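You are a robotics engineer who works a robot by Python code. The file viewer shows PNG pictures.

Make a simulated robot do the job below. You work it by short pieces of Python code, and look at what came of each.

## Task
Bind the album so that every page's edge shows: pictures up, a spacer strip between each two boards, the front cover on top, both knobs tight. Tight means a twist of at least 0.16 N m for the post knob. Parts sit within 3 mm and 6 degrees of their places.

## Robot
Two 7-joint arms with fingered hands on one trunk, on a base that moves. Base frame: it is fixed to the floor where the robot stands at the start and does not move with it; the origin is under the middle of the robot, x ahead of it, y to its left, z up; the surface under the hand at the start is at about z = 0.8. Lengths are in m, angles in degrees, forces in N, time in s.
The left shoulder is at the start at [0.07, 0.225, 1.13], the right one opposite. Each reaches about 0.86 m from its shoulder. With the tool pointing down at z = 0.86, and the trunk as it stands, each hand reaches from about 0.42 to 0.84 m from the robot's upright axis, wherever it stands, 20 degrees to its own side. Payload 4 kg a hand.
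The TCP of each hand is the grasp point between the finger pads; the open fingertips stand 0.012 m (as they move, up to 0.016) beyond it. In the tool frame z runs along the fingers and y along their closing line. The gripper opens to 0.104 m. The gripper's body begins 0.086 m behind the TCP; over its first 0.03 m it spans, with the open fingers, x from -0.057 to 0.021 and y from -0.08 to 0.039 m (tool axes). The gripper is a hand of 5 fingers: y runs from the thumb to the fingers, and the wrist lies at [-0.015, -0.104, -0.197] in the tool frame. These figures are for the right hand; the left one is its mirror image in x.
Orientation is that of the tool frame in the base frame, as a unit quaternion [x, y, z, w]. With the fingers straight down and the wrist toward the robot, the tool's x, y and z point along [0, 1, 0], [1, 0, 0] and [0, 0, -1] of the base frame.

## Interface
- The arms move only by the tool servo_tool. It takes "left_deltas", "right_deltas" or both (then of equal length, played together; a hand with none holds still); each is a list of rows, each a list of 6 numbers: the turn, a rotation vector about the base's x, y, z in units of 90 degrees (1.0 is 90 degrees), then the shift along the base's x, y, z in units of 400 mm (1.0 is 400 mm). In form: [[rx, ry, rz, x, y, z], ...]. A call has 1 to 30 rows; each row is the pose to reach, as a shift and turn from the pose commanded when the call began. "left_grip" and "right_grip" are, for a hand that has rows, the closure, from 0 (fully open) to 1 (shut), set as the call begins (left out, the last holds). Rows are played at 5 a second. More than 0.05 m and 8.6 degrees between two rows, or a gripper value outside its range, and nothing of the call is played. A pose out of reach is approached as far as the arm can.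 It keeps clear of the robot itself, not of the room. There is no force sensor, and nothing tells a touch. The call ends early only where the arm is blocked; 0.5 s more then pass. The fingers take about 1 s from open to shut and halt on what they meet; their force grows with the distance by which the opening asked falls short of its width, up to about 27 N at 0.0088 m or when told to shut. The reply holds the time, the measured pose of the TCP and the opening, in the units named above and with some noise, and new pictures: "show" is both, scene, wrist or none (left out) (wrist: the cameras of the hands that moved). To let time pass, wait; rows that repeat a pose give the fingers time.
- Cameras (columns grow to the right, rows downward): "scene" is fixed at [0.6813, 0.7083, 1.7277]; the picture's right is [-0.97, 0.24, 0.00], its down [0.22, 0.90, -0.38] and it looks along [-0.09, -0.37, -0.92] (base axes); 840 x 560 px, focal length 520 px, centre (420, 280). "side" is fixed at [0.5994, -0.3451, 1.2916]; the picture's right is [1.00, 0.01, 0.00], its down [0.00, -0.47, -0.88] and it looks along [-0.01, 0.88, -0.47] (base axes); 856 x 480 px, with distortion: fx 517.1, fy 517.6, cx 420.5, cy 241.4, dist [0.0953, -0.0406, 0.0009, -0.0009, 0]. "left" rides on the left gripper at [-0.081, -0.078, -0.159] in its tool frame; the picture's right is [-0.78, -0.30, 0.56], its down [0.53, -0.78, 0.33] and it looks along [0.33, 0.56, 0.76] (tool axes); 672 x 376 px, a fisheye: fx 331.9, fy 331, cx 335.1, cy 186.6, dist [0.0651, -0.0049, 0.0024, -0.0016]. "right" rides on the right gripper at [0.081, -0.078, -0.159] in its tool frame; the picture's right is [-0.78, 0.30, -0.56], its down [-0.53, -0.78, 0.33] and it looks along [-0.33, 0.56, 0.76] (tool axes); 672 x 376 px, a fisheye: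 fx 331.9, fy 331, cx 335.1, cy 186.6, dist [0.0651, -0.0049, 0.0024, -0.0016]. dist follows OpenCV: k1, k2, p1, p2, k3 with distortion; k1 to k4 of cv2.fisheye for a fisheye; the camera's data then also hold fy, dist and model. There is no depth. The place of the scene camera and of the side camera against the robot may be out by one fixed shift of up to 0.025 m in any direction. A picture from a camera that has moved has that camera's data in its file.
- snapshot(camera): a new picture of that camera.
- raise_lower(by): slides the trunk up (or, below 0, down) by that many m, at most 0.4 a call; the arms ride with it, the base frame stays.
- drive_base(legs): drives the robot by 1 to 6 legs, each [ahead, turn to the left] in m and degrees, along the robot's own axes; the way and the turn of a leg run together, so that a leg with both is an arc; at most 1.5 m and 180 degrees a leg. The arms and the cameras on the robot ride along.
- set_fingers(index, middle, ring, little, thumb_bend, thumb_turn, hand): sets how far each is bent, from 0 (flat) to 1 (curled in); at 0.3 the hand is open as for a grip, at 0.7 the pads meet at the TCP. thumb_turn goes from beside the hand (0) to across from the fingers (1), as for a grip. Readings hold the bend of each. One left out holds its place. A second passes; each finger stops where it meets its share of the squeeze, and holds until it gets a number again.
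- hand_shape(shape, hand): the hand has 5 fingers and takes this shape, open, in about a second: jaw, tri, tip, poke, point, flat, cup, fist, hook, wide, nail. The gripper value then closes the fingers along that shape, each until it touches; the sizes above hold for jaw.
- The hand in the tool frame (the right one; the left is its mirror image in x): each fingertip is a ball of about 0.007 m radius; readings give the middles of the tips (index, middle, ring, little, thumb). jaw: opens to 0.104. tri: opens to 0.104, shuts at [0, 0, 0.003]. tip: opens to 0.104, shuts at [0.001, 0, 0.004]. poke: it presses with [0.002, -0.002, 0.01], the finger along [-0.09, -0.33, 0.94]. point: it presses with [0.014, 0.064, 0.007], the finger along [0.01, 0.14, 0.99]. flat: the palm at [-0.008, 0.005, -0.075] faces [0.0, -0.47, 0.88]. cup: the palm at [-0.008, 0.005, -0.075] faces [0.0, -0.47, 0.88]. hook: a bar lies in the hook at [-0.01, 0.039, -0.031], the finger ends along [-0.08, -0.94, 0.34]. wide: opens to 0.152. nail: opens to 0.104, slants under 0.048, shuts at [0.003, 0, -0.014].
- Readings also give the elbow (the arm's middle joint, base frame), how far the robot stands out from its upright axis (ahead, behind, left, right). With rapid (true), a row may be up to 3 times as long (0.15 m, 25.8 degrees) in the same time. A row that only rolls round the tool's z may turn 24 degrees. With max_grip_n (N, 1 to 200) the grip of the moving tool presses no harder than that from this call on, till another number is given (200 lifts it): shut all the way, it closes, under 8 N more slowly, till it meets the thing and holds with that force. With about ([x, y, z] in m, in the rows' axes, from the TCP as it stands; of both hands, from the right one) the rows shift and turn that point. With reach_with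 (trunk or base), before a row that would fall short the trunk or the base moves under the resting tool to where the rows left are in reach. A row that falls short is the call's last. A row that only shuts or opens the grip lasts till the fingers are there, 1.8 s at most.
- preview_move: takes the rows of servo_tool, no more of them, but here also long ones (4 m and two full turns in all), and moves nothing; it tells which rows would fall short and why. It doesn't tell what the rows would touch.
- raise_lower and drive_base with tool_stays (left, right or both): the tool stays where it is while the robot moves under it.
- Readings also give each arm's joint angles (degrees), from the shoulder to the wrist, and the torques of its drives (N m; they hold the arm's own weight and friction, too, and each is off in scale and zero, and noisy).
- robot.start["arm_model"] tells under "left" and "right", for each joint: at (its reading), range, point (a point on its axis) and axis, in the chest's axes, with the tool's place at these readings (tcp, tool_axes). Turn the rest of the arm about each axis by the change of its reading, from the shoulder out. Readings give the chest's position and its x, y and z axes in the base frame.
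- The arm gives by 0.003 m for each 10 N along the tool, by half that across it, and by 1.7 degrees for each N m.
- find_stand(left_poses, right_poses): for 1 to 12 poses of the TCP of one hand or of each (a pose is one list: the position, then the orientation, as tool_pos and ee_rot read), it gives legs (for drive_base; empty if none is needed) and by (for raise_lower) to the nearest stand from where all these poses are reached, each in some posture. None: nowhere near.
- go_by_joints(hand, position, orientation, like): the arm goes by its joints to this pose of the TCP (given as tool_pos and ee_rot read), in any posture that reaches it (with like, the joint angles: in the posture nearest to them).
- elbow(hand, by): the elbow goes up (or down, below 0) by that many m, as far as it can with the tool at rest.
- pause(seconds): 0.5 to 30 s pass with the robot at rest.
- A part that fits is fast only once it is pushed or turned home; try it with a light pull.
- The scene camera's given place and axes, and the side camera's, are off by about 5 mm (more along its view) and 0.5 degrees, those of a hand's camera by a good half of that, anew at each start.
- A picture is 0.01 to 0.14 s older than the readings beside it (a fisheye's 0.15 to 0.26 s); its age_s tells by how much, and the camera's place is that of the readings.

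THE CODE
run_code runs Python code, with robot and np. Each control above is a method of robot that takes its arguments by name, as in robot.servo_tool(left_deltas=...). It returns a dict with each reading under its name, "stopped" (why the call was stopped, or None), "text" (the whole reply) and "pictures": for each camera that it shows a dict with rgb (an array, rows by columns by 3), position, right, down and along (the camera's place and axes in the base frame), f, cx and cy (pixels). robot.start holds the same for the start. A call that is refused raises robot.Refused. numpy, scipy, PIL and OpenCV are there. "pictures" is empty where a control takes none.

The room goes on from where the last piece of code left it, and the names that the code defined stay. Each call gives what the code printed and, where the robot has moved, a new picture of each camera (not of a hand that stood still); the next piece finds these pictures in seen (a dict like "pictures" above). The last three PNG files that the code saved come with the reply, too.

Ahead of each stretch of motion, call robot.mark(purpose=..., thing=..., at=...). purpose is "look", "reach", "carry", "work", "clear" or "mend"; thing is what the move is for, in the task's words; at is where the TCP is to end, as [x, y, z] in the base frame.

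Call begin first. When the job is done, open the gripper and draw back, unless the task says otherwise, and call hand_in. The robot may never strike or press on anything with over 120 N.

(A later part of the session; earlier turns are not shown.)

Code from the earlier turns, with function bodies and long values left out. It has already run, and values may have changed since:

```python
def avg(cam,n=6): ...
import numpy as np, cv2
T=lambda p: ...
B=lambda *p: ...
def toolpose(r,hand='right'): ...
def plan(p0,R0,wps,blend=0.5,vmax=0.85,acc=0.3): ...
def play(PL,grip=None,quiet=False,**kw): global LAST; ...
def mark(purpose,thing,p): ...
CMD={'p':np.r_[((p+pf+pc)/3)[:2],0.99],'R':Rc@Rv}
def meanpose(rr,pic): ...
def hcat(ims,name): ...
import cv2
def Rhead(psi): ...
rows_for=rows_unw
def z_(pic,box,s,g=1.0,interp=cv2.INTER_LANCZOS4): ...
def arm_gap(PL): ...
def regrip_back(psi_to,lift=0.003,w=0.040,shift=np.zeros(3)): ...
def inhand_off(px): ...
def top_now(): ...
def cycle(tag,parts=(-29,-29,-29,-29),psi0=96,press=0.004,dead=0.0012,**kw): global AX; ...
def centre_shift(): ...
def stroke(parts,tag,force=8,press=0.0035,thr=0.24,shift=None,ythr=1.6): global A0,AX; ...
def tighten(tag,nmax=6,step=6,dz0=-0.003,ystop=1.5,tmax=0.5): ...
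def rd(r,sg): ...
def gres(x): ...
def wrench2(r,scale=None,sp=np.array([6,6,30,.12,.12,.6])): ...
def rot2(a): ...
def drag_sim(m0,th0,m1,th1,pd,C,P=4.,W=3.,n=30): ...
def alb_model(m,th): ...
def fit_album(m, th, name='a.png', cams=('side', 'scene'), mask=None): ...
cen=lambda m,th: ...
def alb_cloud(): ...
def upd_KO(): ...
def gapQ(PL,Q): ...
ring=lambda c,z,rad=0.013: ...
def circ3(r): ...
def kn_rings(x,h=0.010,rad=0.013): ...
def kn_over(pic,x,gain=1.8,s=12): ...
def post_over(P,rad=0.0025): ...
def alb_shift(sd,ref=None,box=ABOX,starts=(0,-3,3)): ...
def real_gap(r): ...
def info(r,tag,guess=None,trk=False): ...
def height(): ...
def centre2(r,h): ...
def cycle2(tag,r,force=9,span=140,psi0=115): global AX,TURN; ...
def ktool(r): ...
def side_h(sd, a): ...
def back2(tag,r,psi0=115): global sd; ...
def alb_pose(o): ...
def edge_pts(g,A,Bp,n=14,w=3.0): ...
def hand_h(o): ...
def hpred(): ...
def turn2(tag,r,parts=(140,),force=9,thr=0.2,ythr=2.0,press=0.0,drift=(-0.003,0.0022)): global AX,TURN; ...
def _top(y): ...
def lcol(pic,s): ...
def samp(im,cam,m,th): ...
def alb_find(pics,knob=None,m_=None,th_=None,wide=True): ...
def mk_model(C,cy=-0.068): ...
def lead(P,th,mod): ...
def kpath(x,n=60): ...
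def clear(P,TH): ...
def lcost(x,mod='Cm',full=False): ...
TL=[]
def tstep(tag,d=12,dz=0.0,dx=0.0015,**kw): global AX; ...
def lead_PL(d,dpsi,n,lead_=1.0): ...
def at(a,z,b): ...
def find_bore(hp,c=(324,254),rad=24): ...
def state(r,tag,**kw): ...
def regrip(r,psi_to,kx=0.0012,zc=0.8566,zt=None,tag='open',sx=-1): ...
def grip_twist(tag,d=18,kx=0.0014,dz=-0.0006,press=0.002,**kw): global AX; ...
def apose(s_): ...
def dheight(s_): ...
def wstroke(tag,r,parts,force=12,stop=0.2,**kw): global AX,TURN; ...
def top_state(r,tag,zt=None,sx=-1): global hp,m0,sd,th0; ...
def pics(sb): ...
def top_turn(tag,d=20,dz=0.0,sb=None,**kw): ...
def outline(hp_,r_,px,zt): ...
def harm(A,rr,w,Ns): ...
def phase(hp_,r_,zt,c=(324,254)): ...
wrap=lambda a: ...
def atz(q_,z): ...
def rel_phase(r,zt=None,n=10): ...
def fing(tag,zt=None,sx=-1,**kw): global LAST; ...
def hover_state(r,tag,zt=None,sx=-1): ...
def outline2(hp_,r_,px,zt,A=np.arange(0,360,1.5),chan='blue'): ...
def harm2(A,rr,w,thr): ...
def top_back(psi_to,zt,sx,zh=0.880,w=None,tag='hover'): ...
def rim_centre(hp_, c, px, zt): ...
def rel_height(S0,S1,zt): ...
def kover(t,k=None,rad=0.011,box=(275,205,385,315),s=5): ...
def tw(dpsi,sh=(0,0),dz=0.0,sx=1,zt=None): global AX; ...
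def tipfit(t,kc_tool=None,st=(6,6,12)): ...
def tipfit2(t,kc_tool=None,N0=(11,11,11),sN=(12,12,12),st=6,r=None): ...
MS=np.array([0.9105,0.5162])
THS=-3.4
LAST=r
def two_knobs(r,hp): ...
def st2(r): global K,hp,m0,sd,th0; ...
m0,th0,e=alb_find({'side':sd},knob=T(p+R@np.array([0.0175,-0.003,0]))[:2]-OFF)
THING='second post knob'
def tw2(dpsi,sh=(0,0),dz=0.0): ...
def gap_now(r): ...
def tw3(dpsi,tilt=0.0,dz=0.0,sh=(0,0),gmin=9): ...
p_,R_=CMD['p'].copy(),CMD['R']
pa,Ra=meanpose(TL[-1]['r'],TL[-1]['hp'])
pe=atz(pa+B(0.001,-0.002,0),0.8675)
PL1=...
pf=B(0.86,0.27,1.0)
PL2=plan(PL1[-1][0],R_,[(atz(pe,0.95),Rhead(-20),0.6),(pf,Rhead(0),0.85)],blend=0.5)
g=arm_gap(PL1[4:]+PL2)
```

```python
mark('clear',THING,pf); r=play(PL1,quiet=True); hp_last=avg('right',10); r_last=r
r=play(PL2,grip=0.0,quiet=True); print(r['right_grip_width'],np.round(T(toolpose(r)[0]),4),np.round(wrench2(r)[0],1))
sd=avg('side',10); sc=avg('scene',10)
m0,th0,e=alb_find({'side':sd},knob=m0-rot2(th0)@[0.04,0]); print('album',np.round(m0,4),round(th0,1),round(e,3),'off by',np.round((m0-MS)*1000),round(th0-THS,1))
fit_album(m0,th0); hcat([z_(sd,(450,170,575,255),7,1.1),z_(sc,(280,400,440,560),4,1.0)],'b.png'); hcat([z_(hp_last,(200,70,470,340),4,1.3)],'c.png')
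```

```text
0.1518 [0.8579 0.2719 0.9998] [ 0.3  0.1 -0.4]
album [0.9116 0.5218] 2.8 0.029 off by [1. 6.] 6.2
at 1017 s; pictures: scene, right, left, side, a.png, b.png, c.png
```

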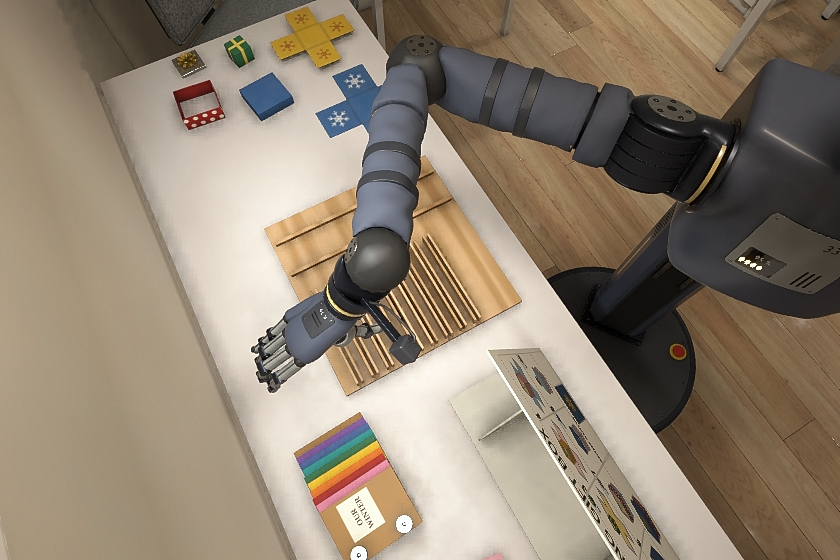

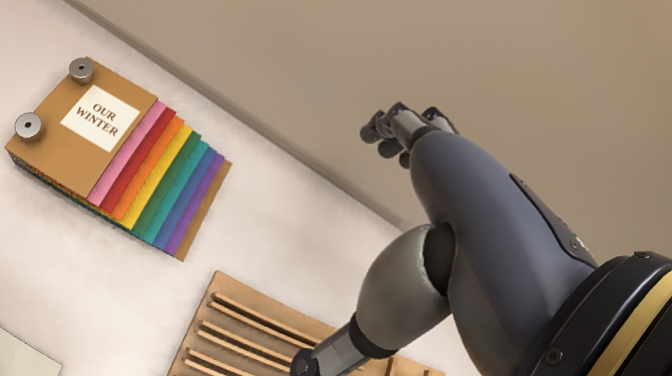

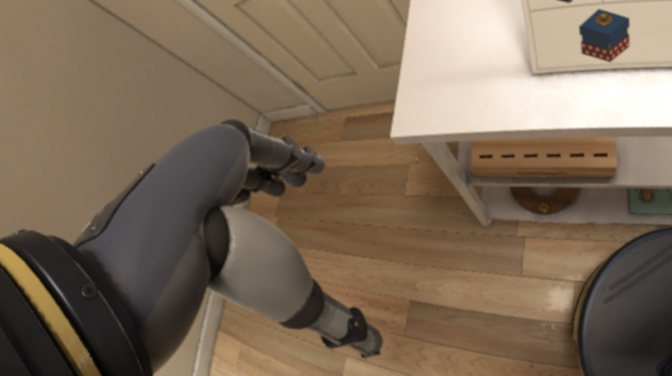

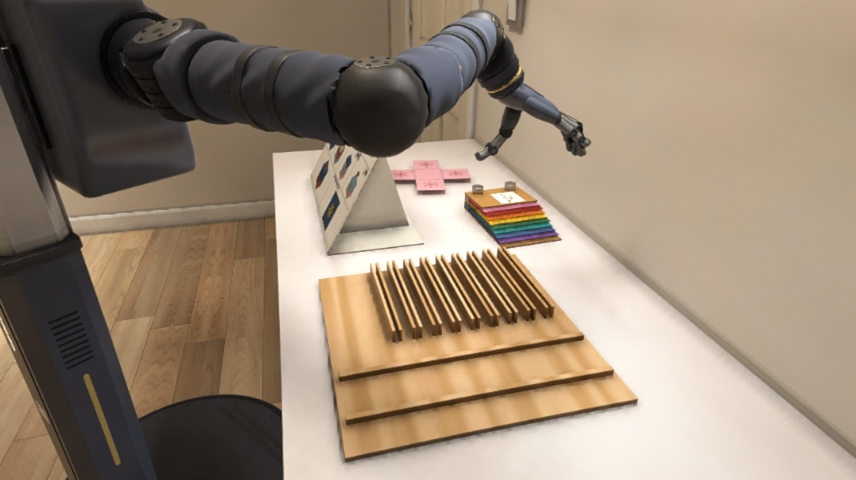

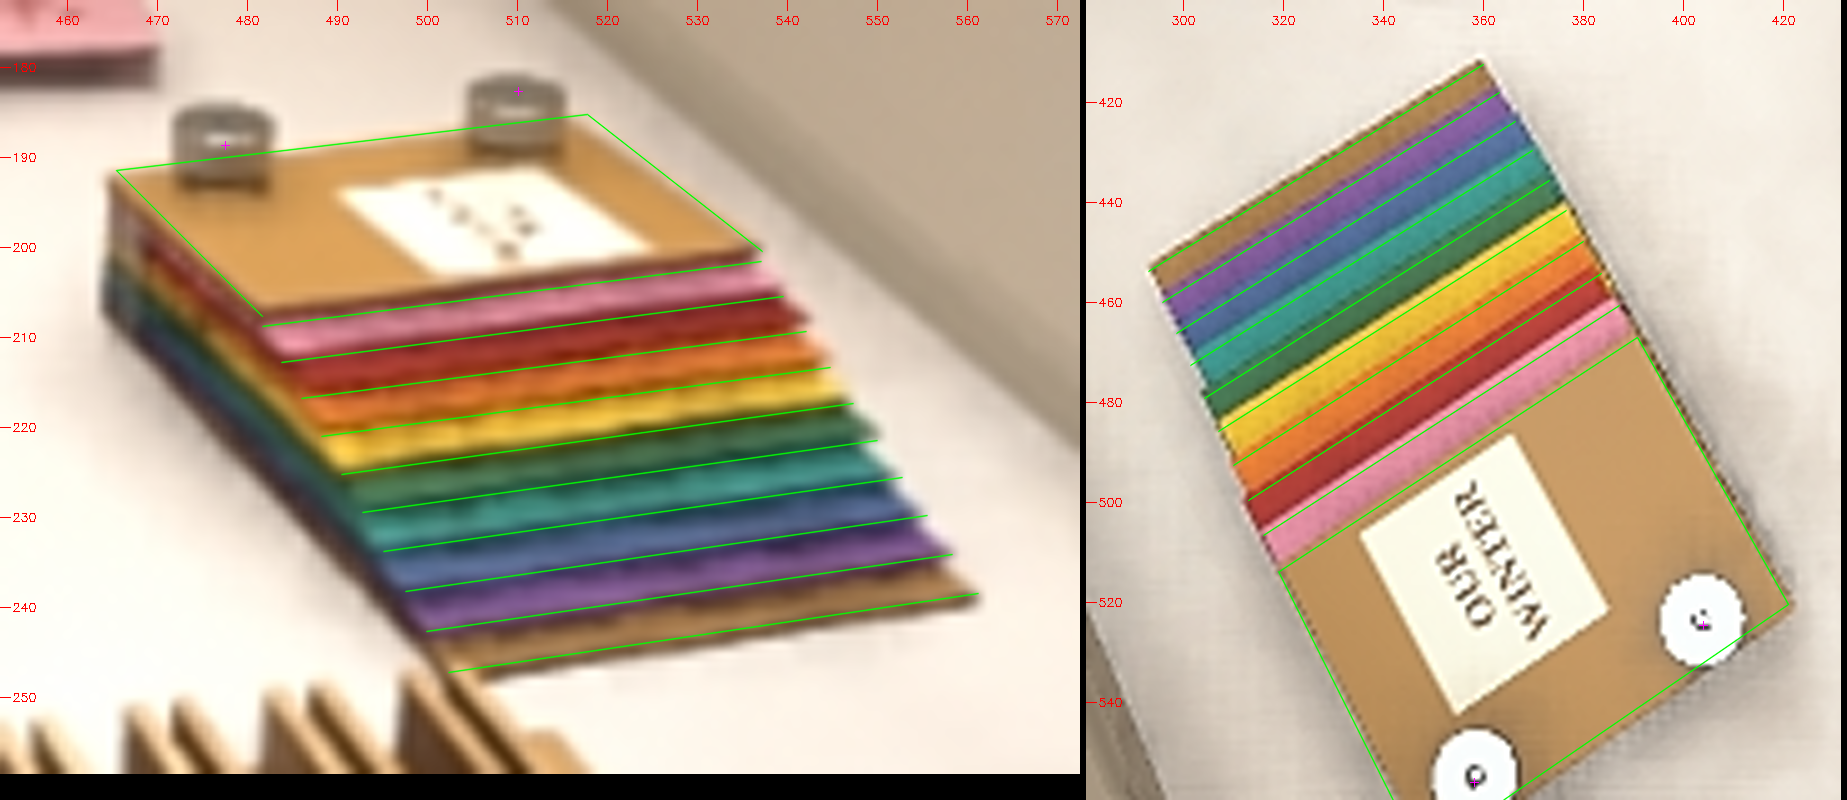

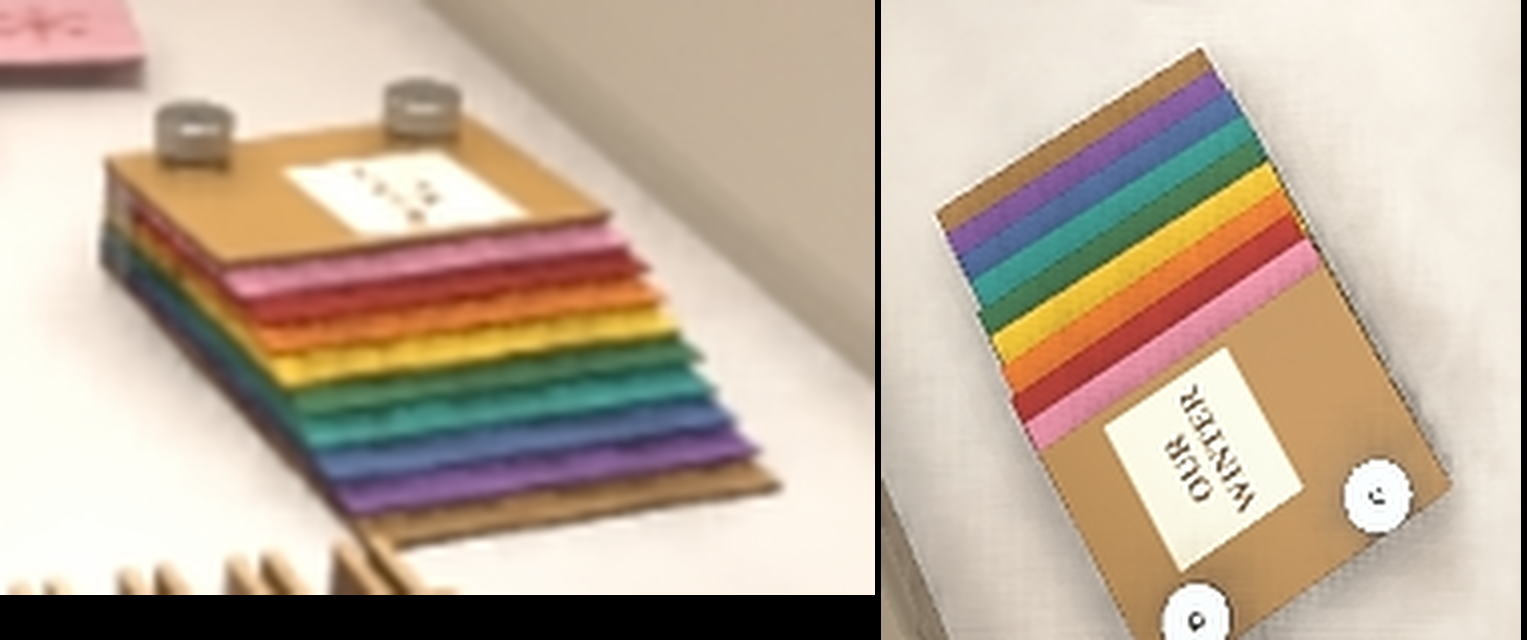

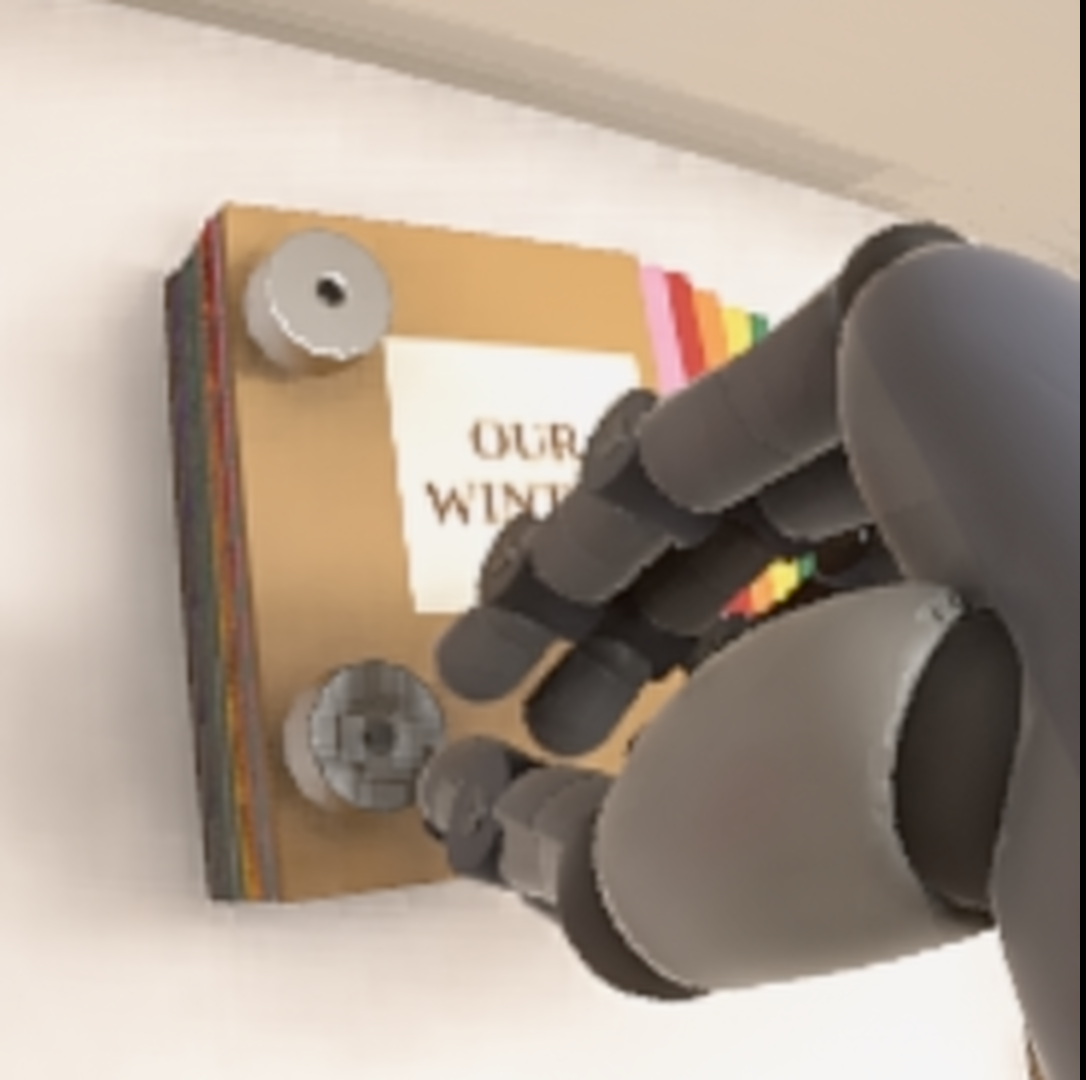

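```python
st=robot.start['pictures']
def blend(a,b):
    ga=cv2.cvtColor(np.asarray(a,np.uint8),cv2.COLOR_RGB2GRAY); gb=cv2.cvtColor(np.asarray(b,np.uint8),cv2.COLOR_RGB2GRAY); return np.dstack([ga,gb,gb])
hcat([st['scene']['rgb'],blend(st['scene']['rgb'],sc['rgb'])],'a.png'); hcat([st['side']['rgb'],blend(st['side']['rgb'],sd['rgb'])],'b.png')
h=avg('right',12); hcat([z_(h,(0,45,245,270),5,1.1)],'c.png')
```

```text
at 1017 s; pictures: a.png, b.png, c.png
```

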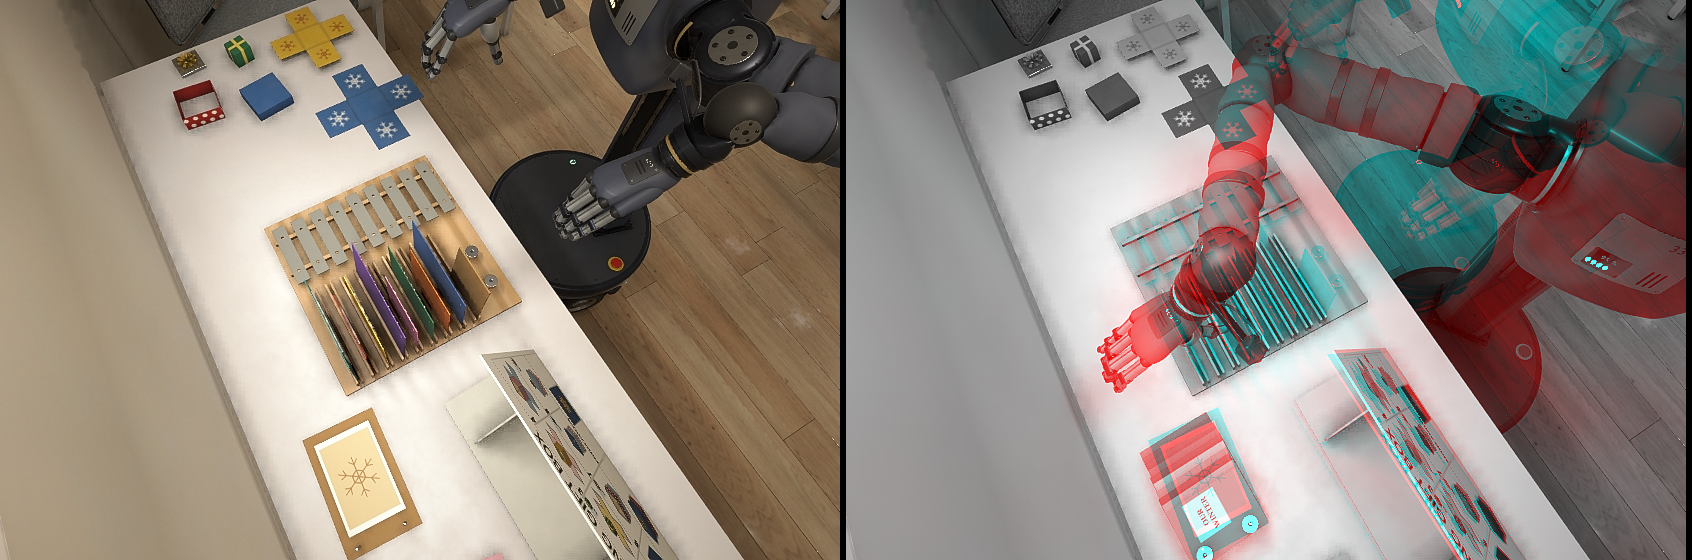

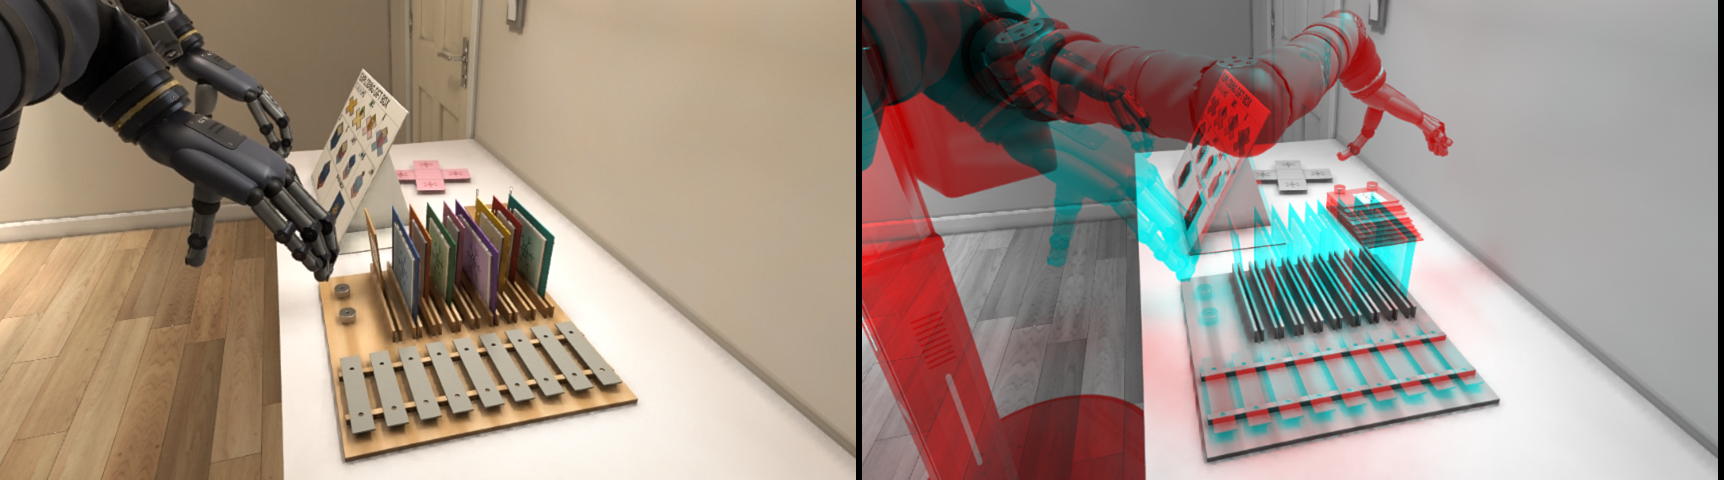

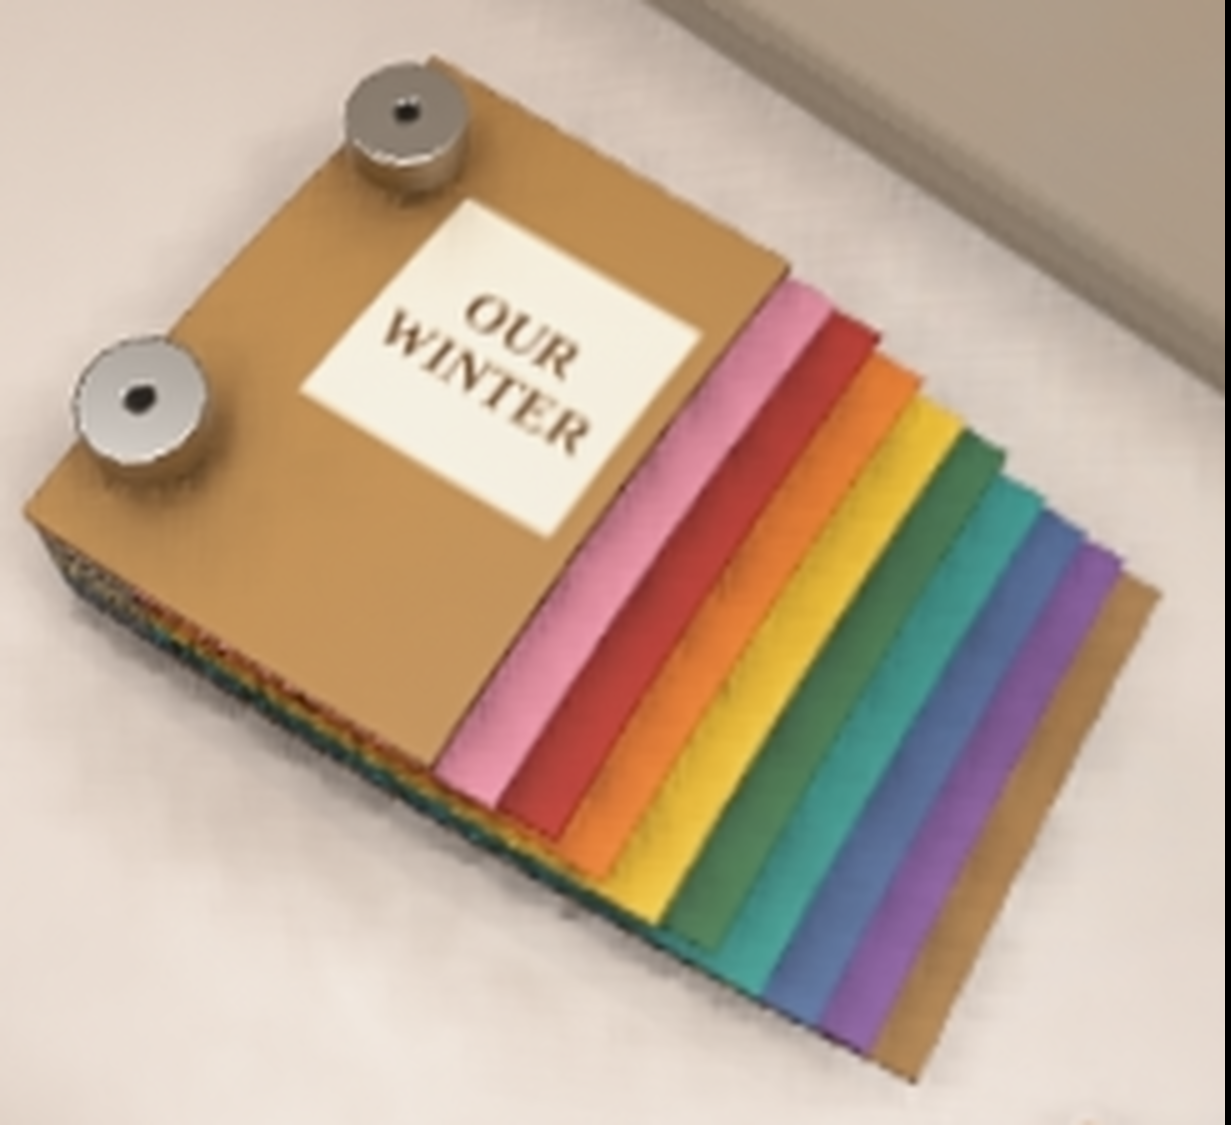

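Request:
hand_in()

```text
Handed in.
```

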